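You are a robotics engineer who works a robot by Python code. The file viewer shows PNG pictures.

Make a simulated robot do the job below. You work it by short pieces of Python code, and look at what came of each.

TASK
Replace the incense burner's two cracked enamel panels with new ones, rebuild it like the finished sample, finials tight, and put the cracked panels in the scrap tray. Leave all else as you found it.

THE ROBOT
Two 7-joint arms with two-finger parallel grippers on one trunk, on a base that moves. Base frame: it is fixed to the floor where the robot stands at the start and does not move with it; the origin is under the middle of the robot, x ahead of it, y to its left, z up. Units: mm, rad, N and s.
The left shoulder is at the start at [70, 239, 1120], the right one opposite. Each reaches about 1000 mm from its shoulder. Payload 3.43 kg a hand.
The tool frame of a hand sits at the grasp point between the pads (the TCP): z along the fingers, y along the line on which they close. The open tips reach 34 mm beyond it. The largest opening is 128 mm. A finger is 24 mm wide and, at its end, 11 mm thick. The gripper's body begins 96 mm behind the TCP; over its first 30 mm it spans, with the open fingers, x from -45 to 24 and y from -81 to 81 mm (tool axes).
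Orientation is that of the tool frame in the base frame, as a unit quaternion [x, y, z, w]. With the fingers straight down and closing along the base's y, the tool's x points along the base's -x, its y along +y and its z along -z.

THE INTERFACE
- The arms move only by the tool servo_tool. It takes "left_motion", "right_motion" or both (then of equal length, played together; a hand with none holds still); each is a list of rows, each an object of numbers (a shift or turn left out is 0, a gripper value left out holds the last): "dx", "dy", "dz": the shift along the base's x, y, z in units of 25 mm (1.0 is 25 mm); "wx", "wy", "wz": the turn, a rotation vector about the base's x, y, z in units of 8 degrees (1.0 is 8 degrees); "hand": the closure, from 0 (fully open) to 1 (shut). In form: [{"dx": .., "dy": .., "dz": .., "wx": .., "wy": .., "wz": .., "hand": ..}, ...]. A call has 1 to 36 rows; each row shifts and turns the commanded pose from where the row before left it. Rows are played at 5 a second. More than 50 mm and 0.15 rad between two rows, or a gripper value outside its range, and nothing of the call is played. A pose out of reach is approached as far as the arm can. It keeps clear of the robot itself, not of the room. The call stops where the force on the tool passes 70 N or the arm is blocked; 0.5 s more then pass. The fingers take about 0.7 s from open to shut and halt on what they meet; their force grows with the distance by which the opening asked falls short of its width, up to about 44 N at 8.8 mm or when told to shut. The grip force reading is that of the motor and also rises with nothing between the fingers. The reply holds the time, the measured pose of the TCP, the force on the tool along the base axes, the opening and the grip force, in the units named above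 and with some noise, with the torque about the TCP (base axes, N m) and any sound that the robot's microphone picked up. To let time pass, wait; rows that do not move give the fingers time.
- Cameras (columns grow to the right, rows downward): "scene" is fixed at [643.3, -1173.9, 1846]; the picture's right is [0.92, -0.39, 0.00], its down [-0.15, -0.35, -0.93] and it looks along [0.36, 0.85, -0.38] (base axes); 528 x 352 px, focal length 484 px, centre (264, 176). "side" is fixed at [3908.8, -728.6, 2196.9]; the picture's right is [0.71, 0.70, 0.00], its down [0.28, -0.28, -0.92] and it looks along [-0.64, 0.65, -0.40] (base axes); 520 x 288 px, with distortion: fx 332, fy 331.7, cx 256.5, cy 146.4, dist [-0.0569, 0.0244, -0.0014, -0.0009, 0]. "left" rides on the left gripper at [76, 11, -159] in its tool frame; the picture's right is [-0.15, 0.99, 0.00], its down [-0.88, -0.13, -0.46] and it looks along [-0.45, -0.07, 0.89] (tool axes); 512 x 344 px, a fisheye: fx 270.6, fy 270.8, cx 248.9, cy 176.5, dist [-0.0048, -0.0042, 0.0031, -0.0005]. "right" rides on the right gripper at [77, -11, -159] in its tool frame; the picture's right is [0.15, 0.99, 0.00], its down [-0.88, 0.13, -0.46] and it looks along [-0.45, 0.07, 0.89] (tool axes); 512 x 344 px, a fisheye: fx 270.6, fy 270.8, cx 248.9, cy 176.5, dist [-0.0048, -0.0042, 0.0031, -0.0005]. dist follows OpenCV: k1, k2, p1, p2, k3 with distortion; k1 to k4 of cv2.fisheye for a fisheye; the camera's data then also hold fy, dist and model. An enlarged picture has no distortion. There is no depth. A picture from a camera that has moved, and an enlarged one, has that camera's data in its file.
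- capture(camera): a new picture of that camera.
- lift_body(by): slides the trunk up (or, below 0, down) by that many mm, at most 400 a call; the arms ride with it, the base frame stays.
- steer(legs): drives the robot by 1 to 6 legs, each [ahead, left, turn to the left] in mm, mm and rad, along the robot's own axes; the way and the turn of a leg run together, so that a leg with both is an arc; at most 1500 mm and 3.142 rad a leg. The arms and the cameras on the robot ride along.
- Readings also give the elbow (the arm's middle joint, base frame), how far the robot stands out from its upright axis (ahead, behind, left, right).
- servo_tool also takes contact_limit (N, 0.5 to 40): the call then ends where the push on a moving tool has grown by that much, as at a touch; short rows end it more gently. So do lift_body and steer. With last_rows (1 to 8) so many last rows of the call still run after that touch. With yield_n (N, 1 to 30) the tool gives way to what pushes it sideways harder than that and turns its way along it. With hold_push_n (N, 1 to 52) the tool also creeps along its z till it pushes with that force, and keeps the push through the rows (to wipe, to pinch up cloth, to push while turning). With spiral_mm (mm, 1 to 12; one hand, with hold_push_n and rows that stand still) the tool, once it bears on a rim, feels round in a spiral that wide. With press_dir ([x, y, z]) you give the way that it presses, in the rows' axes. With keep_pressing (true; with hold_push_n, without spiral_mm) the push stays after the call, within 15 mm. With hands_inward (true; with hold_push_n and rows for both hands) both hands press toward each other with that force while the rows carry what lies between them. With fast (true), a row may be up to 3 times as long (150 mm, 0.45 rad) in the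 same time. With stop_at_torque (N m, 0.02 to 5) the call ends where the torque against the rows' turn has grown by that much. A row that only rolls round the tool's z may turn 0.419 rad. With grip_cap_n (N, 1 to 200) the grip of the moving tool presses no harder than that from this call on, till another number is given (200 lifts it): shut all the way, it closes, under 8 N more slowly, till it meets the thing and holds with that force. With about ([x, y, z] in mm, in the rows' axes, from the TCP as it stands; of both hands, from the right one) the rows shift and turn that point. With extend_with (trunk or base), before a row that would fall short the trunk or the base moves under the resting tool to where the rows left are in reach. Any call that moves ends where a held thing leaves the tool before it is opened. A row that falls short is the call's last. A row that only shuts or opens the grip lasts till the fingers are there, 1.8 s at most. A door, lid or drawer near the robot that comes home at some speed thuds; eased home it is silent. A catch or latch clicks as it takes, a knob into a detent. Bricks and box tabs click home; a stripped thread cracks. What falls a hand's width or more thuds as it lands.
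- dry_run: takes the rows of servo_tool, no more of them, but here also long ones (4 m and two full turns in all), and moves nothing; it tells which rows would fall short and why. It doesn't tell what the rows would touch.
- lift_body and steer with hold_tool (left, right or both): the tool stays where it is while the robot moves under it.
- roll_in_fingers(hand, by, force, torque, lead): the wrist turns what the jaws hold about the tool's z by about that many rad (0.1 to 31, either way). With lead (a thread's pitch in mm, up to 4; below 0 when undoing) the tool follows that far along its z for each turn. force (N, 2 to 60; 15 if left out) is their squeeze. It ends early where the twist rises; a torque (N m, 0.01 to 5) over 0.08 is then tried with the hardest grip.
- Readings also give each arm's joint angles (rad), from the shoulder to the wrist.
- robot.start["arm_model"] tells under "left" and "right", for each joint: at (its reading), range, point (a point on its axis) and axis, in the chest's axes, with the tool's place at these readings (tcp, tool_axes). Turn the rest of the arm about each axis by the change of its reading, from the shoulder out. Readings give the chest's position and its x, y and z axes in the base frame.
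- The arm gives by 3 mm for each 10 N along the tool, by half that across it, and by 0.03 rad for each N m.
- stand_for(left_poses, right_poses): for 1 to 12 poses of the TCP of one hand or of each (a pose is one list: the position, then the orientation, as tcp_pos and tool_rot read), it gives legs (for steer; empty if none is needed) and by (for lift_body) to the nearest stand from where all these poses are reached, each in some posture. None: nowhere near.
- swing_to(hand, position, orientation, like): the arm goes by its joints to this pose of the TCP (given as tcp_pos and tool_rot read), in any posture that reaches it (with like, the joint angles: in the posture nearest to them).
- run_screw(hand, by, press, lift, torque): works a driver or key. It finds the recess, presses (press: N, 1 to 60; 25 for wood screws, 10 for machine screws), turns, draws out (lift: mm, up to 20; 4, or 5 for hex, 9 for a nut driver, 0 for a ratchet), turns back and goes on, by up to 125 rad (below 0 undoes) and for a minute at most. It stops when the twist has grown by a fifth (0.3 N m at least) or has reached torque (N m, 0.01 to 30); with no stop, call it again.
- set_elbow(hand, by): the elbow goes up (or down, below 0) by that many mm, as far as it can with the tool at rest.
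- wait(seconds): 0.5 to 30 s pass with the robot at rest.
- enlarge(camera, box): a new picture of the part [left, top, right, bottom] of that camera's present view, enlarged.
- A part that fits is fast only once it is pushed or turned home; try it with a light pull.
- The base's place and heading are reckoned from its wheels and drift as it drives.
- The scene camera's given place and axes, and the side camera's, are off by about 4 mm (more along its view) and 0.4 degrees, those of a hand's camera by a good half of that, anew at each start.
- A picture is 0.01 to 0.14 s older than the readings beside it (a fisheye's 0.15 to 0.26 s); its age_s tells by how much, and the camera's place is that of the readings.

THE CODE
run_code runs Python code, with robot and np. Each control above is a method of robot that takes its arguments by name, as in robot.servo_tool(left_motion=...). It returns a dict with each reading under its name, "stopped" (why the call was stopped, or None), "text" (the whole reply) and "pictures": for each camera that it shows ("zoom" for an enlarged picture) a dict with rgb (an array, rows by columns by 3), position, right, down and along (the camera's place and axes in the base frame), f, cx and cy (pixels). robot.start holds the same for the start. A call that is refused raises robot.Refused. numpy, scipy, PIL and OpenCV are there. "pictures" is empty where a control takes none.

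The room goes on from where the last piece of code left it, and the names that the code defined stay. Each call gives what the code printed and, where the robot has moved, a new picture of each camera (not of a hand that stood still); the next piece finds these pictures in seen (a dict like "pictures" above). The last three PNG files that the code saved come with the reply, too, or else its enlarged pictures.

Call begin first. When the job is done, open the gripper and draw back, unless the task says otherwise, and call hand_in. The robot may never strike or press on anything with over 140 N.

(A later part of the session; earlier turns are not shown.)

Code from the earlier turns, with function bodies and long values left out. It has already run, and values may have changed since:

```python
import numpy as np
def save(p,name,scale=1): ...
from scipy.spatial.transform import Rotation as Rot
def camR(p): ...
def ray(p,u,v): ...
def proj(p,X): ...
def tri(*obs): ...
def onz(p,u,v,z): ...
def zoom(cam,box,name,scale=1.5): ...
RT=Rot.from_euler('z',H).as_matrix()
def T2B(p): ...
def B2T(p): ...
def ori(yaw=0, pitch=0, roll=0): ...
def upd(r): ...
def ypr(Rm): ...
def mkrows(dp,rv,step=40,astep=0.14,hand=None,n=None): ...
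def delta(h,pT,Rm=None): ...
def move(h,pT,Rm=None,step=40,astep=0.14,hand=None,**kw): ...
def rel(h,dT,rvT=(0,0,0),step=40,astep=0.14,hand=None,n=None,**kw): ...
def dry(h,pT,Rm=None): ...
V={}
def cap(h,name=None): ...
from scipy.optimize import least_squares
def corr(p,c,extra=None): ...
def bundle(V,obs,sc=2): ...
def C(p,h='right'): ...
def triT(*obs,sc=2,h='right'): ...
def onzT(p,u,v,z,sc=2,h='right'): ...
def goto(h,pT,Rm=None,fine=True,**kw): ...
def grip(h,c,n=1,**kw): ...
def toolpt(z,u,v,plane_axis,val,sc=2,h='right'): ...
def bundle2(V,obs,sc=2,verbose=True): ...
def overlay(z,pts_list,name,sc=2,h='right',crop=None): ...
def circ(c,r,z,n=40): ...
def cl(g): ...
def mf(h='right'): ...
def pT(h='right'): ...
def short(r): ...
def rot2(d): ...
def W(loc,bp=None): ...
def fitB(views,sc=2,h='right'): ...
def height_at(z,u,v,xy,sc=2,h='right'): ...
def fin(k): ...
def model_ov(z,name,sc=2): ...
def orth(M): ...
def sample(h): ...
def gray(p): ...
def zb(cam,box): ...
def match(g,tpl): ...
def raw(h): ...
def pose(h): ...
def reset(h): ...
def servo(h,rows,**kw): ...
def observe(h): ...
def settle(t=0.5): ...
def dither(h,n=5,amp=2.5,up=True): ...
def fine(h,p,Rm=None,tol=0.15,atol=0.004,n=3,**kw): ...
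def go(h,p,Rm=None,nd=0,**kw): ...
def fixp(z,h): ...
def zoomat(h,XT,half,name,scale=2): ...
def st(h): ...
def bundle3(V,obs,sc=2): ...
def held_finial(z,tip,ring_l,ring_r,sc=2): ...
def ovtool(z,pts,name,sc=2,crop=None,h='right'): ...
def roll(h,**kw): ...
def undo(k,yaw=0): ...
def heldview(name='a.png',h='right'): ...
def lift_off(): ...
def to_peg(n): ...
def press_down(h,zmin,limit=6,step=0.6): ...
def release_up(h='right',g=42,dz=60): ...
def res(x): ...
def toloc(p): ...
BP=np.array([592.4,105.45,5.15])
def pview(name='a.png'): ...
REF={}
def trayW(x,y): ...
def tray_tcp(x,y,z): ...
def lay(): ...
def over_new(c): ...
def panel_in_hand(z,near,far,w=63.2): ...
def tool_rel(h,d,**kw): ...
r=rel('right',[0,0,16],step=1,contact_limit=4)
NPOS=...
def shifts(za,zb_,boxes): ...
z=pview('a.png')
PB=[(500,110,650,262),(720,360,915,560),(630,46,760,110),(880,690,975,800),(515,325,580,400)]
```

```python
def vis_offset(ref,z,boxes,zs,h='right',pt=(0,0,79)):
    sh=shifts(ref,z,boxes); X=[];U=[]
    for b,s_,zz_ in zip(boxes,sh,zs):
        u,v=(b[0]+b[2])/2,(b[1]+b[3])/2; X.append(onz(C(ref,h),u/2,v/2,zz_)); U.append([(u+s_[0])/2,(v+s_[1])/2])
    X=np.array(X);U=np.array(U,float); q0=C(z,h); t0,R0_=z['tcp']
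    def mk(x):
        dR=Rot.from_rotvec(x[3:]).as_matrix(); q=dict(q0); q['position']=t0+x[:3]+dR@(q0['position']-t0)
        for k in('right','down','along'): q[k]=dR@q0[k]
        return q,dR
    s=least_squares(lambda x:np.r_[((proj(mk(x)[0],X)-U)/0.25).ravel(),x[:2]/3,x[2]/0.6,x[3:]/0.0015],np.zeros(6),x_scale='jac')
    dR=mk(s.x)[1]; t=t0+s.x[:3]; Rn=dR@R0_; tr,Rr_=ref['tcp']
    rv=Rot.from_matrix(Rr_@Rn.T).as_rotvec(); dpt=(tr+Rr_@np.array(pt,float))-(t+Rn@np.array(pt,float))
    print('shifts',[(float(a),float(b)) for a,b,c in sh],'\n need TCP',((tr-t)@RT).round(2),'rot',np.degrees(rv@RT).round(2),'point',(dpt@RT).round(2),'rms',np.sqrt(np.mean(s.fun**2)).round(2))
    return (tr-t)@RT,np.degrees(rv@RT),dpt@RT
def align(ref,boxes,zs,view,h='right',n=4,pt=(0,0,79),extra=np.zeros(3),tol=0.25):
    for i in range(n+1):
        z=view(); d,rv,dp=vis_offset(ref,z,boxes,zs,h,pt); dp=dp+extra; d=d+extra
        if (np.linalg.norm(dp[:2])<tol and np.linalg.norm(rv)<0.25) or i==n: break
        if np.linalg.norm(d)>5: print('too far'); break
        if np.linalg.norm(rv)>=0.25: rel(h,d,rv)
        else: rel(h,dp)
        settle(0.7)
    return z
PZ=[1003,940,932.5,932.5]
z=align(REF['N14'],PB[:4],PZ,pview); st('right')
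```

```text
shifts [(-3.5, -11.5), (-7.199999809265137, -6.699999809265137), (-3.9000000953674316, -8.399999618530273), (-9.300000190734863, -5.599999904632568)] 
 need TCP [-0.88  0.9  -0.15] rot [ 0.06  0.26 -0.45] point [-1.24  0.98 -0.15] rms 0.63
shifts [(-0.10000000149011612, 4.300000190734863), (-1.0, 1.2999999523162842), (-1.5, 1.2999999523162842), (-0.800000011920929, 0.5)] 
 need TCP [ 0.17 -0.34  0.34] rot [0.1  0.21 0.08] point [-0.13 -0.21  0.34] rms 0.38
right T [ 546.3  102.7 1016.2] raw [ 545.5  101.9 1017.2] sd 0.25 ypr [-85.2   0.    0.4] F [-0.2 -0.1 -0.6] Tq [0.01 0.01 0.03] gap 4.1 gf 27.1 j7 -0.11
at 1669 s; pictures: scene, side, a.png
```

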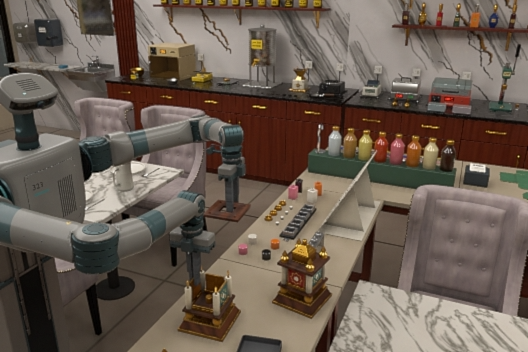

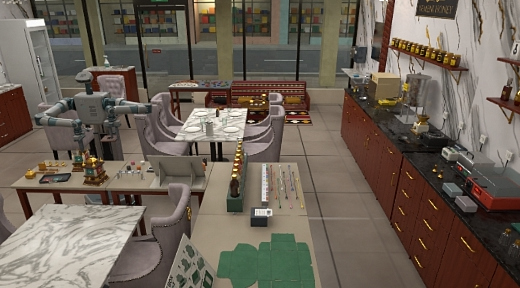

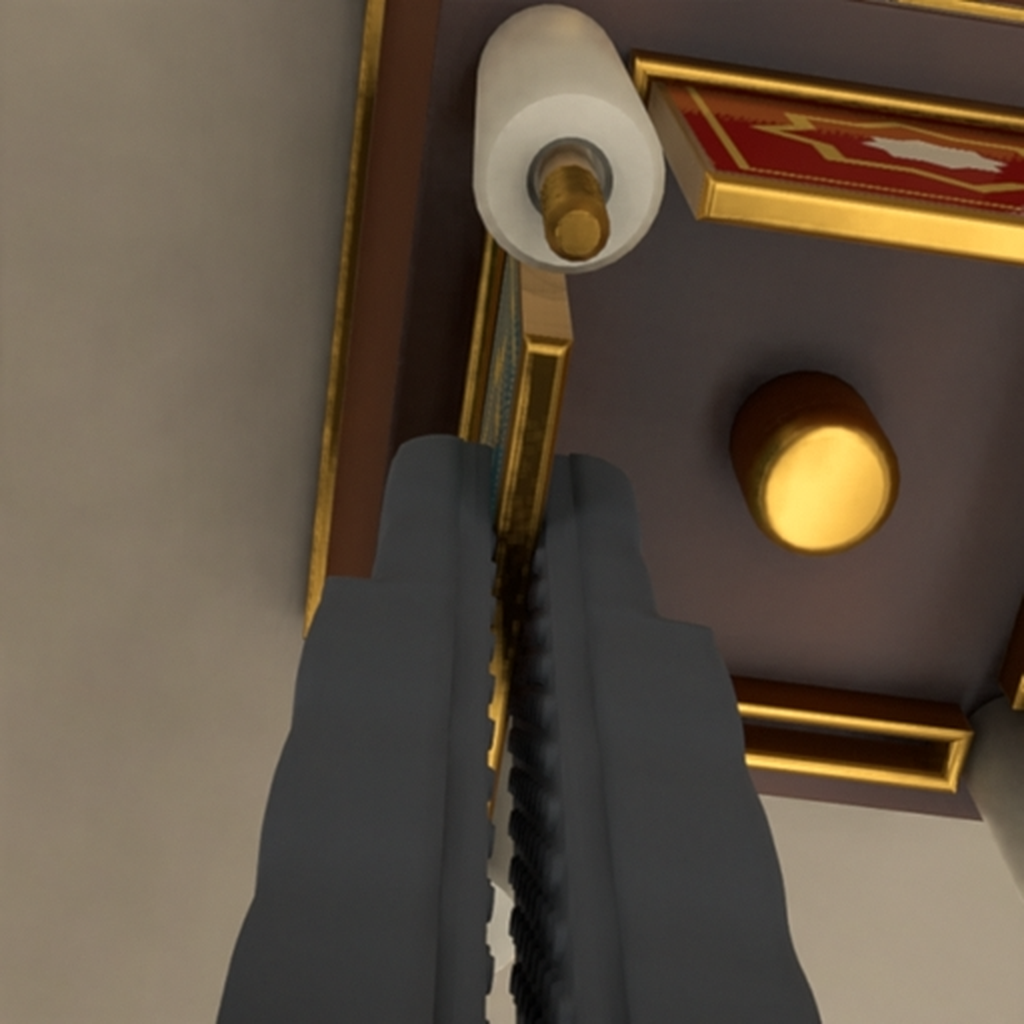

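```python
r=press_down('right',998,limit=3,step=0.6)
z=pview('a.png'); print(shifts(REF['N0'],z,[(500,130,660,290),(730,390,930,600),(640,58,760,125),(900,735,1000,840),(515,325,580,400)]))
z2=zoom('scene',[170,245,250,315],'b.png',2)
```

```text
STOPPED: stopped in row 12 (right hand): the force on the tool changed by as much as was asked; the commanded pose now lies on the row's line, as far along as the tool got
right T [ 545.7  102.8 1010. ] raw [ 545.4  102.  1010.5] sd 0.47 ypr [-85.2   0.3   0.4] F [ 1.5  0.2 -1.4] Tq [ 0.   -0.1  -0.03] gap 4.1 gf 26.9 j7 -0.105
[(np.float32(5.1), np.float32(-10.9), 0.93), (np.float32(-8.6), np.float32(-20.3), 0.99), (np.float32(-2.0), np.float32(-7.6), 0.98), (np.float32(-13.0), np.float32(-26.8), 0.98), (np.float32(0.1), np.float32(-1.3), 0.97)]
at 1672 s; pictures: scene, right, side, a.png, b.png
```

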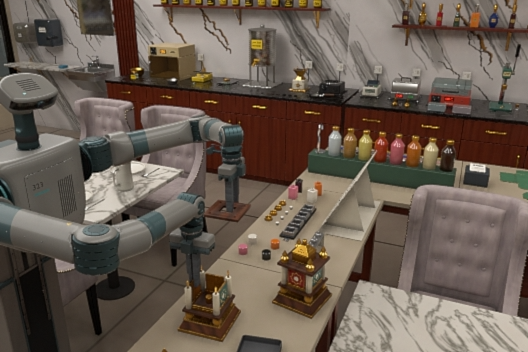

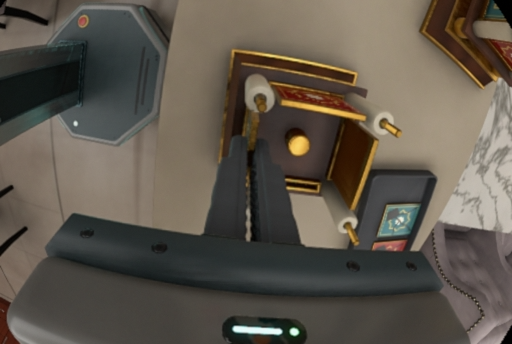

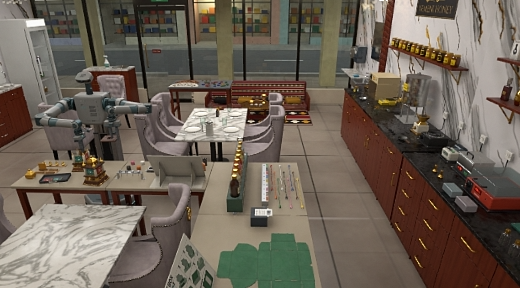

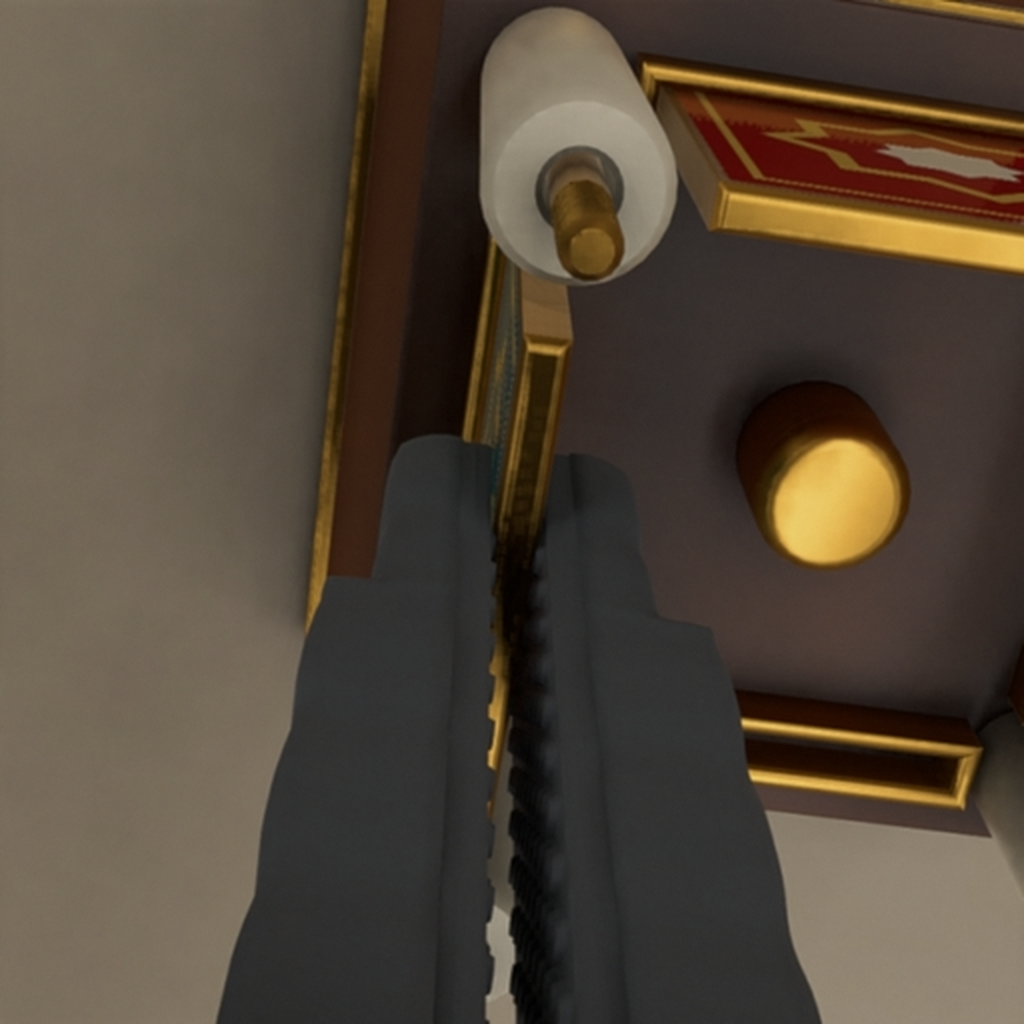

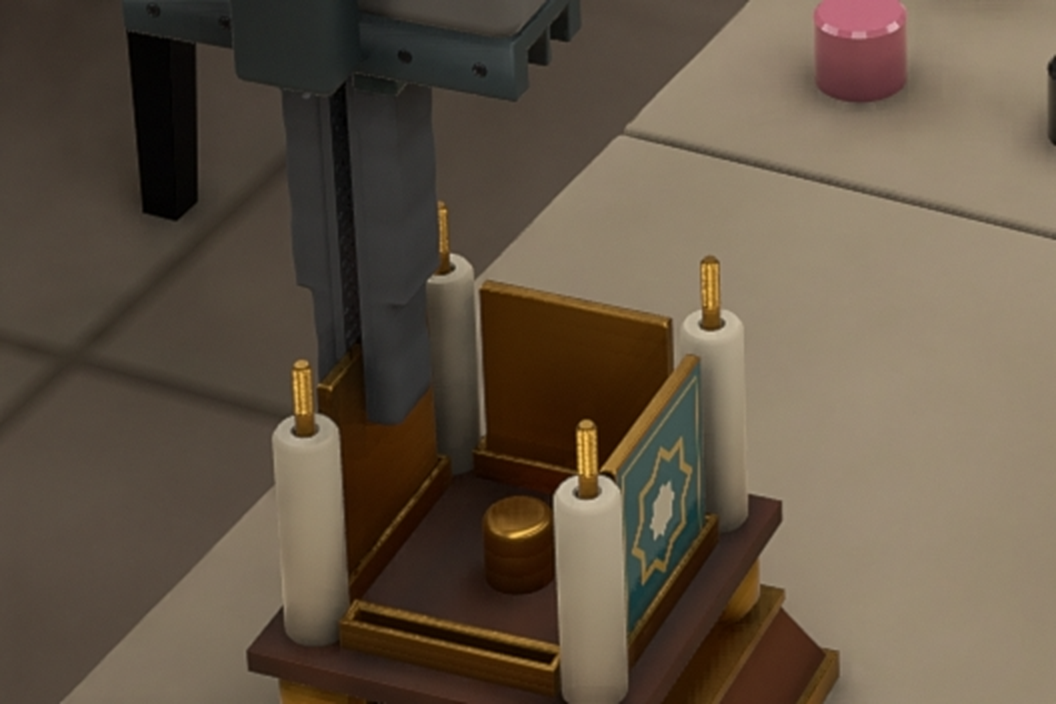

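```python
rel('right',[0.6,0,0]); settle(0.8); st('right')
r=press_down('right',998,limit=3.5,step=0.5)
PB0=[(500,130,660,290),(730,390,930,600),(640,58,760,125),(900,735,1000,840)]
z=pview('a.png'); vis_offset(REF['N0'],z,PB0,PZ); print(shifts(REF['N0'],z,[(515,325,580,400)]))
z2=zoom('scene',[170,245,250,315],'b.png',2)
```

```text
right T [ 546.3  102.8 1010. ] raw [ 545.7  101.3 1010.4] sd 0.47 ypr [-85.1  -0.    0. ] F [-0.3 -0.3 -0.8] Tq [-0.02  0.04  0.03] gap 4.1 gf 26.9 j7 -0.113
STOPPED: stopped in row 5 (right hand): the force on the tool changed by as much as was asked; the commanded pose now lies on the row's line, as far along as the tool got
right T [ 546.9  102.7 1011.1] raw [ 546.5  102.8 1011.3] sd 0.47 ypr [-85.1  -0.1   0. ] F [ 0.  -0.2 -1. ] Tq [ 0.   -0.01  0.02] gap 4.1 gf 26.6 j7 -0.113
shifts [(-4.699999809265137, -17.700000762939453), (-12.399999618530273, -20.600000381469727), (-4.5, -8.5), (-16.600000381469727, -24.299999237060547)] 
 need TCP [-0.29 -0.13 -8.78] rot [ 0.03 -0.13 -0.32] point [-0.11 -0.09 -8.78] rms 1.76
[(np.float32(0.3), np.float32(-1.3), 0.97)]
at 1676 s; pictures: scene, side, a.png, b.png
```

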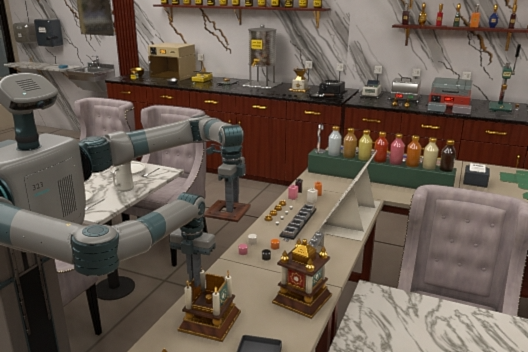

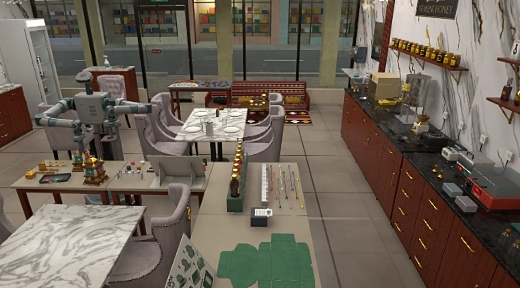

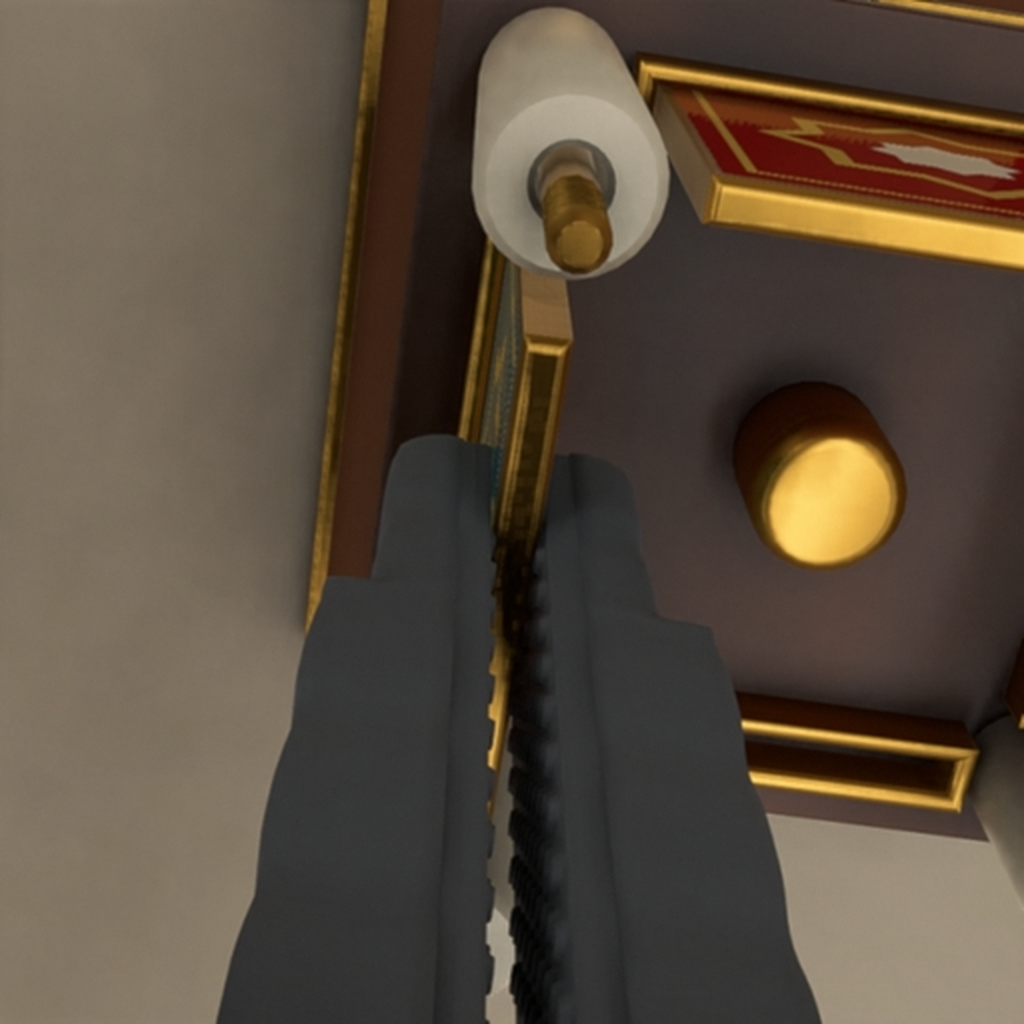

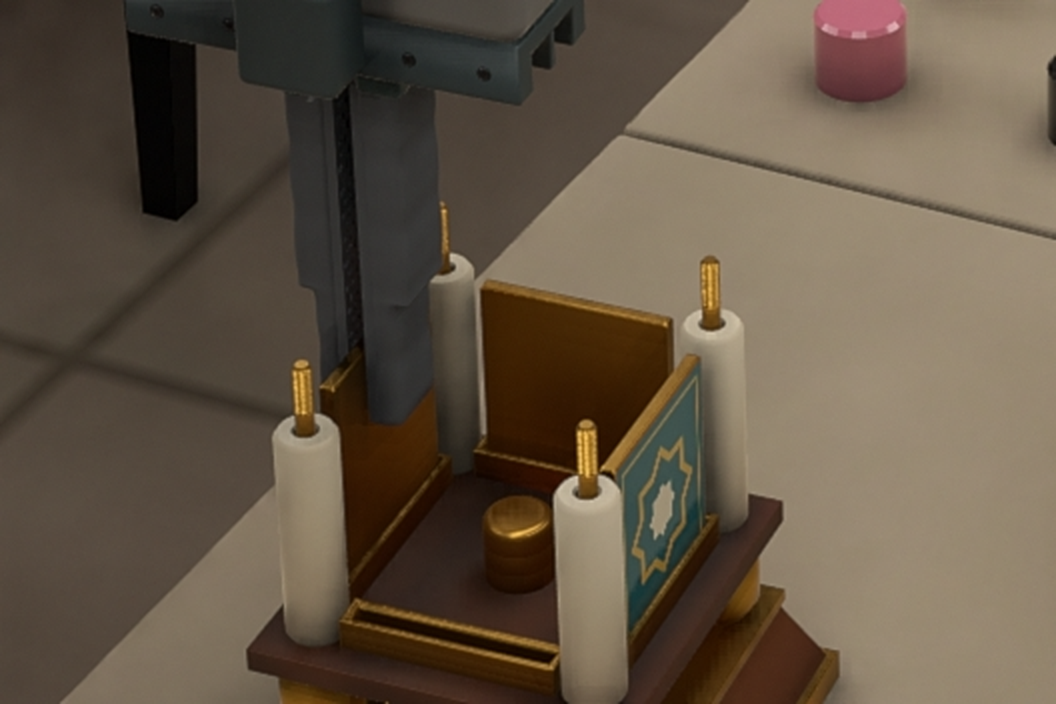

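```python
print('new bottom',toolpt(V['heldg2'],536,197,2,79),'top',toolpt(V['heldg2'],547,339,2,9))
print('old bottom',toolpt(V['tr1'],523,438,2,79),'top',toolpt(V['tr1'],530,507,2,9))
def wrench(h='right',n=8):
    F=[];Tq=[]
    for i in range(n):
        r=upd(robot.wait(seconds=0.5)); F.append(r[h+'_mean force']); Tq.append(r[h+'_wrist_torque'])
    return np.mean(F,0)@RT,np.mean(Tq,0)@RT
w0=wrench(); print(w0)
rel('right',[0,0,-2.0],step=0.5); w1=wrench(); print(w1, w1[0]-w0[0], w1[1]-w0[1]); st('right')
rel('right',[0,0,3.0],step=1); settle(); st('right')
```

```text
new bottom [31.2 -0.1 79. ] top [31.2 -0.3  9. ]
old bottom [30.6  0.2 79. ] top [31.1  0.2  9. ]
(array([-0.046, -0.09 , -0.721]), array([-0.011, -0.007,  0.008]))
(array([ 0.433, -1.272, -0.726]), array([-0.092, -0.032, -0.016])) [ 0.479 -1.181 -0.005] [-0.081 -0.025 -0.024]
right T [ 546.9  102.7 1009.1] raw [ 545.5  102.7 1008.5] sd 0.47 ypr [-85.1   0.    0.1] F [ 0.4 -0.8 -0.6] Tq [-0.08 -0.02  0.02] gap 4.1 gf 27.3 j7 -0.112
right T [ 546.9  102.9 1011.4] raw [ 546.7  101.7 1010.6] sd 0.34 ypr [-85.1  -0.2  -0.1] F [-0.5 -0.4 -0.8] Tq [ 0.01  0.03 -0.02] gap 4.1 gf 26.9 j7 -0.117
at 1686 s; pictures: scene, side
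```

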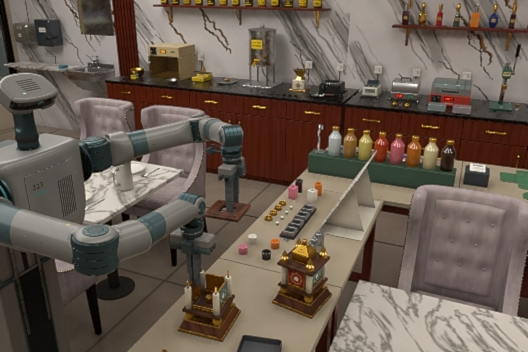

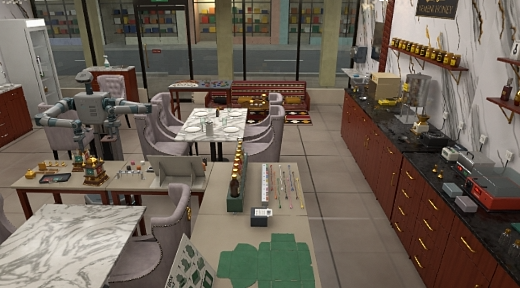

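```python
rel('right',[0.15,-0.6,0]); settle(0.8)
for i in range(7):
    r=rel('right',[0,0,-1.5],step=0.5,contact_limit=5); settle(0.6); st('right')
    if r['stopped'] or mf()[2]>2: break
z=pview('a.png'); vis_offset(REF['N0'],z,PB0,PZ); print(shifts(REF['N0'],z,[(515,325,580,400)]))
z2=zoom('scene',[170,245,250,315],'b.png',2)
```

```text
right T [ 546.5  102.4 1010. ] raw [ 545.   102.5 1009.7] sd 0.28 ypr [-85.1  -0.1   0. ] F [ 0.1  0.3 -0.5] Tq [ 0.03 -0.03  0.  ] gap 4.1 gf 27.1 j7 -0.113
right T [ 546.4  102.3 1008.5] raw [ 545.5  101.6 1008.8] sd 0.25 ypr [-85.1  -0.1   0. ] F [-0.2 -0.2 -0.5] Tq [-0.04  0.04 -0.01] gap 4.1 gf 27.4 j7 -0.115
right T [ 546.5  102.1 1006.9] raw [ 545.8  101.7 1006.8] sd 0.22 ypr [-85.1  -0.2  -0.1] F [-0.4 -0.4 -0.7] Tq [-0.    0.04 -0.02] gap 4.1 gf 27.2 j7 -0.117
right T [ 546.7  102.1 1005.4] raw [ 547.8  101.4 1006.9] sd 0.21 ypr [-85.2  -0.1  -0.3] F [-1.1  0.2 -0.4] Tq [ 0.03  0.09 -0.04] gap 4.1 gf 27.2 j7 -0.119
right T [ 546.7  102.2 1004. ] raw [ 547.4  102.4 1004. ] sd 0.19 ypr [-85.2  -0.   -0.1] F [-1.5 -0.5 -0.2] Tq [-0.03  0.1  -0.04] gap 4.1 gf 26.9 j7 -0.119
right T [ 546.9  102.2 1002.5] raw [ 547.4  102.1 1003.1] sd 0.19 ypr [-85.2  -0.2   0.1] F [-0.3 -0.2 -1. ] Tq [ 0.   -0.03 -0.01] gap 4.1 gf 27.6 j7 -0.115
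right T [ 547.   102.1 1001.3] raw [ 547.3  102.3 1002.8] sd 0.18 ypr [-85.2  -0.3   0.2] F [0.4 0.9 2.2] Tq [-0.    0.01  0.01] gap 4.1 gf 26.7 j7 -0.115
shifts [(-0.10000000149011612, -3.5), (-2.700000047683716, -2.5999999046325684), (-1.0, -3.0999999046325684), (-4.800000190734863, -1.5)] 
 need TCP [-0.29  0.29 -0.11] rot [ 0.02  0.12 -0.23] point [-0.46  0.32 -0.11] rms 1.14
[(np.float32(0.4), np.float32(-1.4), 0.99)]
at 1697 s; pictures: scene, right, side, a.png, b.png
```

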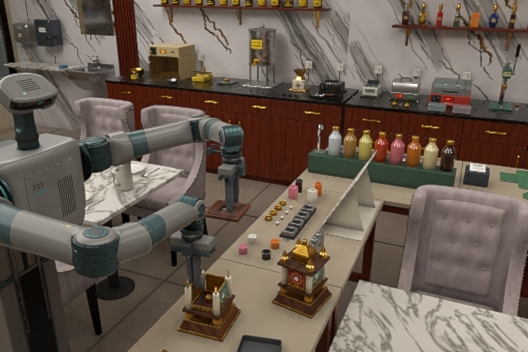

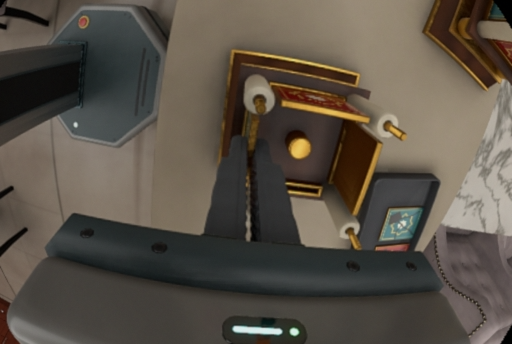

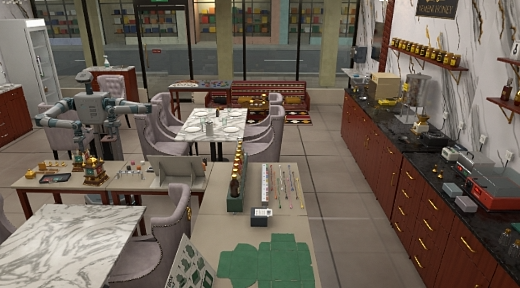

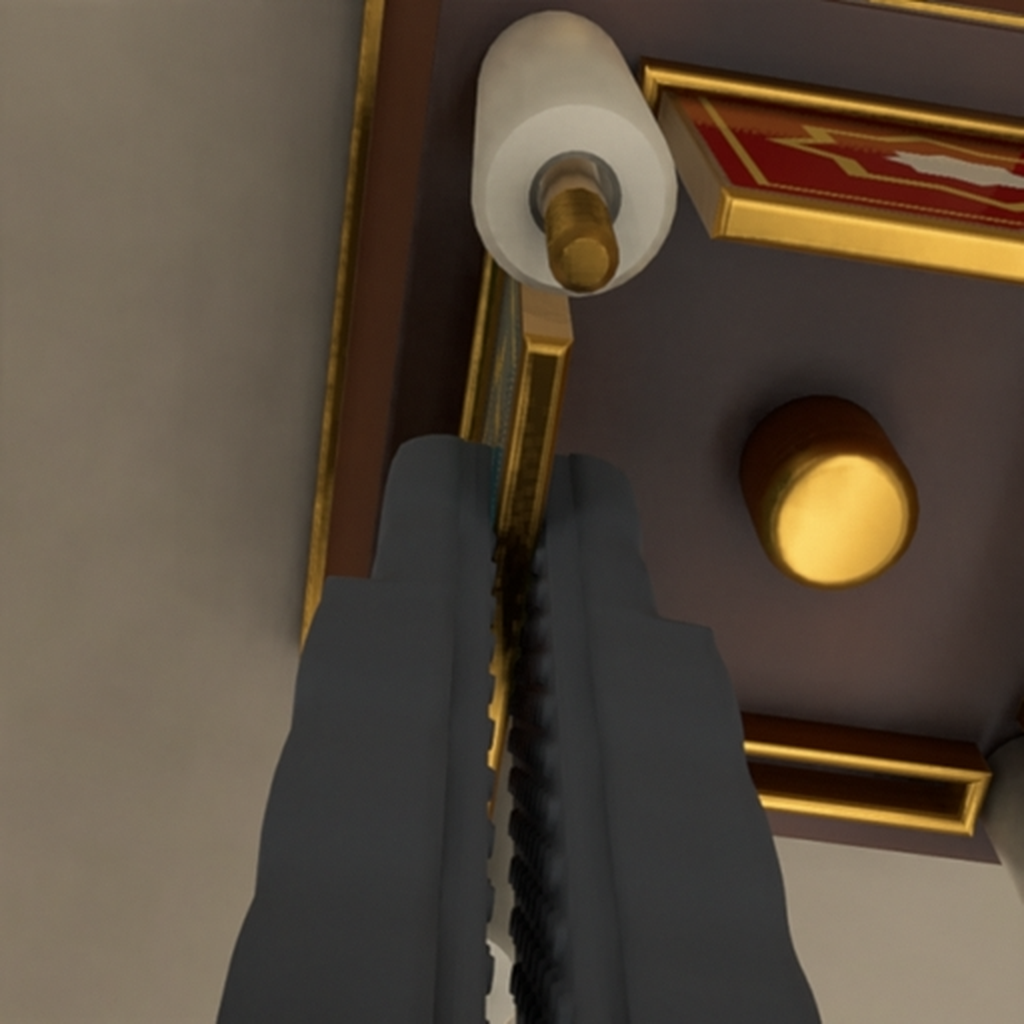

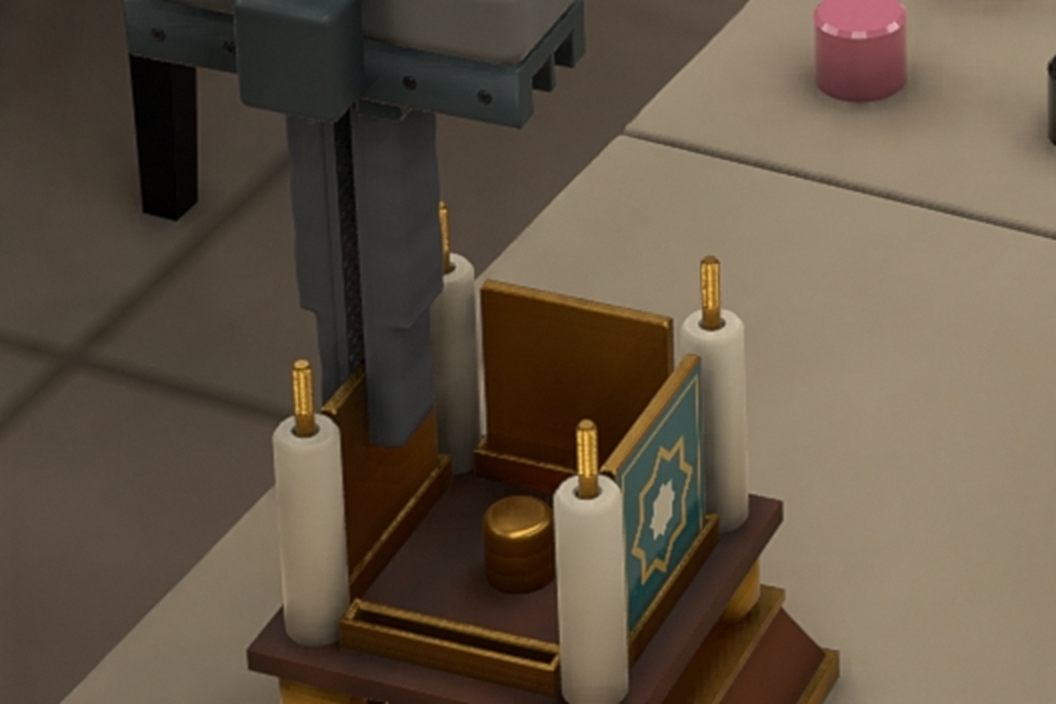

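```python
rel('right',[0,0,0.6]); servo('right',[dict(hand=cl(g)) for g in np.linspace(8,26,5)]); settle()
z=pview('b.png')
rel('right',[0,0,50],step=4,contact_limit=4); rel('right',[0,0,70],step=15); settle()
go('right',[654,-232,1120],ori(0.75-90))
over_new('q'); V['newq']=pview('a.png')
```

```text
right T [ 654.8 -232.2  934.4] raw [ 653.9 -231.7  934.8] sd 0.23 ypr [-89.3  -0.3   0.1] F [-0.2  0.1  0.3] Tq [-0.01 -0.01 -0.01] gap 25.9 gf 0.0 j7 -0.661
at 1736 s; pictures: scene, right, side, b.png, a.png
```

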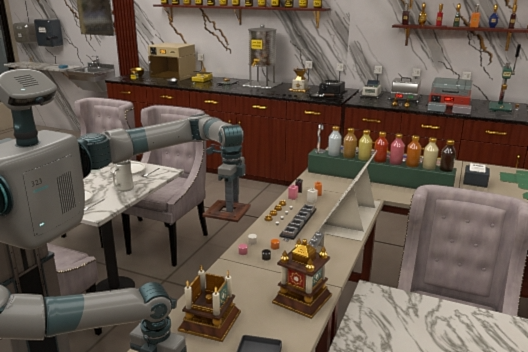

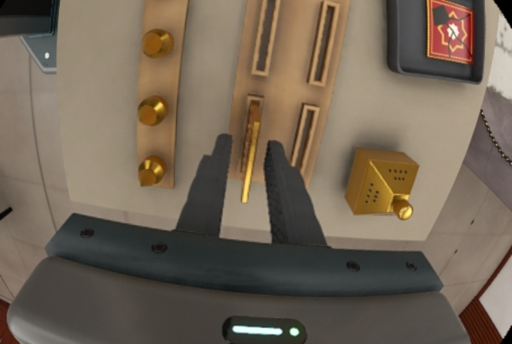

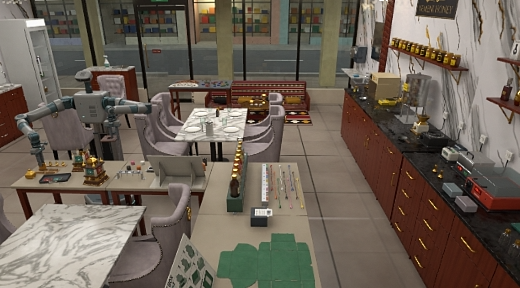

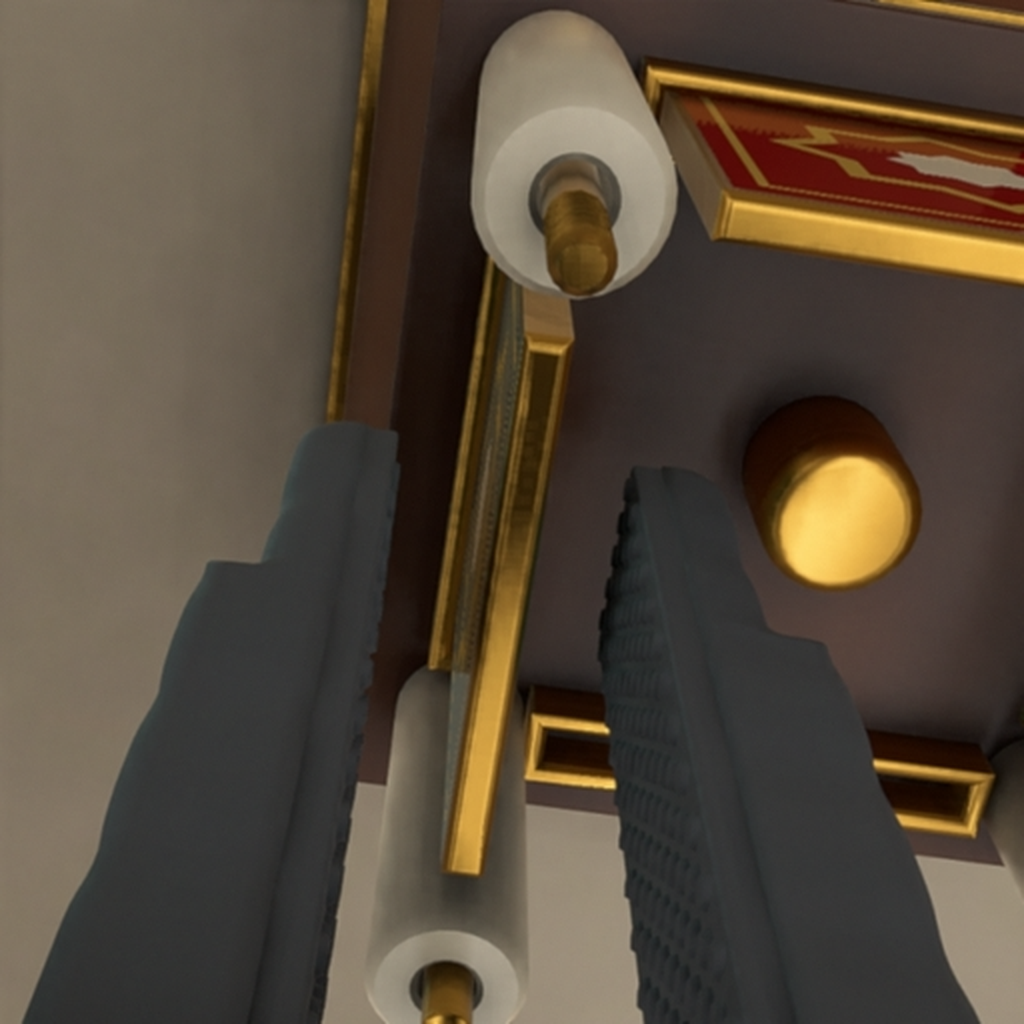

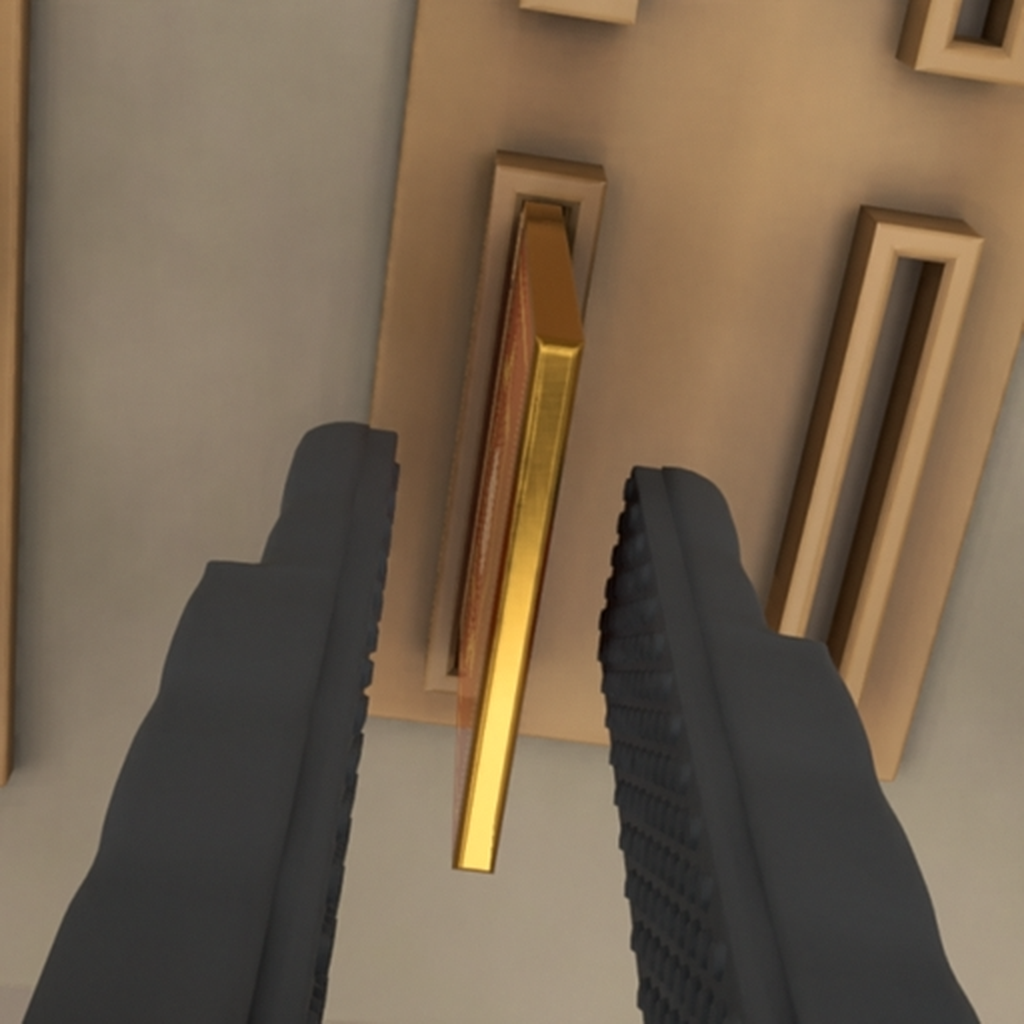

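```python
c9,cw=panel_in_hand(V['newq'],(560,343),(473,872))
tool_rel('right',[cw[0]+0.1,cw[1],min(cw[2]-9,1.2)]); settle()
grip('right',cl(10),grip_cap_n=25); grip('right',1.0,grip_cap_n=25); settle(1); st('right')
r=rel('right',[0,0,16],step=1,contact_limit=4); settle(); st('right')
if not r['stopped']:
    rel('right',[0,0,1130-pT()[2]],step=15); settle()
    RPOS=np.array([596.55,59.65])
    go('right',[*RPOS,1130],ori(BP[2]),step=20,nd=4); st('right')
    V['heldq']=pview('b.png')
    z2=zoom('scene',[170,235,250,315],'c.png',2)
    ok=go('right',[*RPOS,1016],ori(BP[2]),step=3,contact_limit=3); st('right')
    z=pview('a.png'); vis_offset(REF['R14'],z,PB[:3]+[(880,690,975,770)],PZ)
```

```text
at z=9: centre [-0.26  1.1   9.  ] len 62.4 | by width: [-1.24  1.27 11.15] yaw -0.06
right T [ 656.2 -233.   933.3] raw [ 656.3 -232.   933.5] sd 0.21 ypr [-89.3  -0.1   0.3] F [-0.6 -0.7  2.5] Tq [-0.01  0.08  0.  ] gap 4.1 gf 27.0 j7 -0.667
right T [ 656.1 -233.   949.2] raw [ 656.  -233.6  948.2] sd 0.21 ypr [-89.3  -0.3   0.2] F [-0.1 -0.  -0.8] Tq [-0.01 -0.01 -0.04] gap 4.1 gf 27.0 j7 -0.663
right T [ 596.6   59.6 1130. ] raw [ 594.9   59.5 1130.2] sd 0.19 ypr [ 5.1 -0.   0.4] F [ 0.   0.3 -1.2] Tq [-0.01 -0.01  0.02] gap 4.1 gf 27.4 j7 -1.847
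right T [ 596.6   59.6 1016. ] raw [ 598.    59.6 1017.3] sd 0.28 ypr [ 5.1 -0.   0.4] F [ 0.1 -0.2 -1.3] Tq [0.02 0.02 0.01] gap 4.1 gf 27.3 j7 -1.848
shifts [(-1.100000023841858, -11.5), (-2.299999952316284, -11.899999618530273), (-0.20000000298023224, -12.199999809265137), (-4.5, -11.600000381469727)] 
 need TCP [-0.9  -0.3  -0.76] rot [-0.26  0.34 -0.11] point [-1.36 -0.67 -0.76] rms 1.56
at 1776 s; pictures: scene, right, side, b.png, c.png, a.png
```

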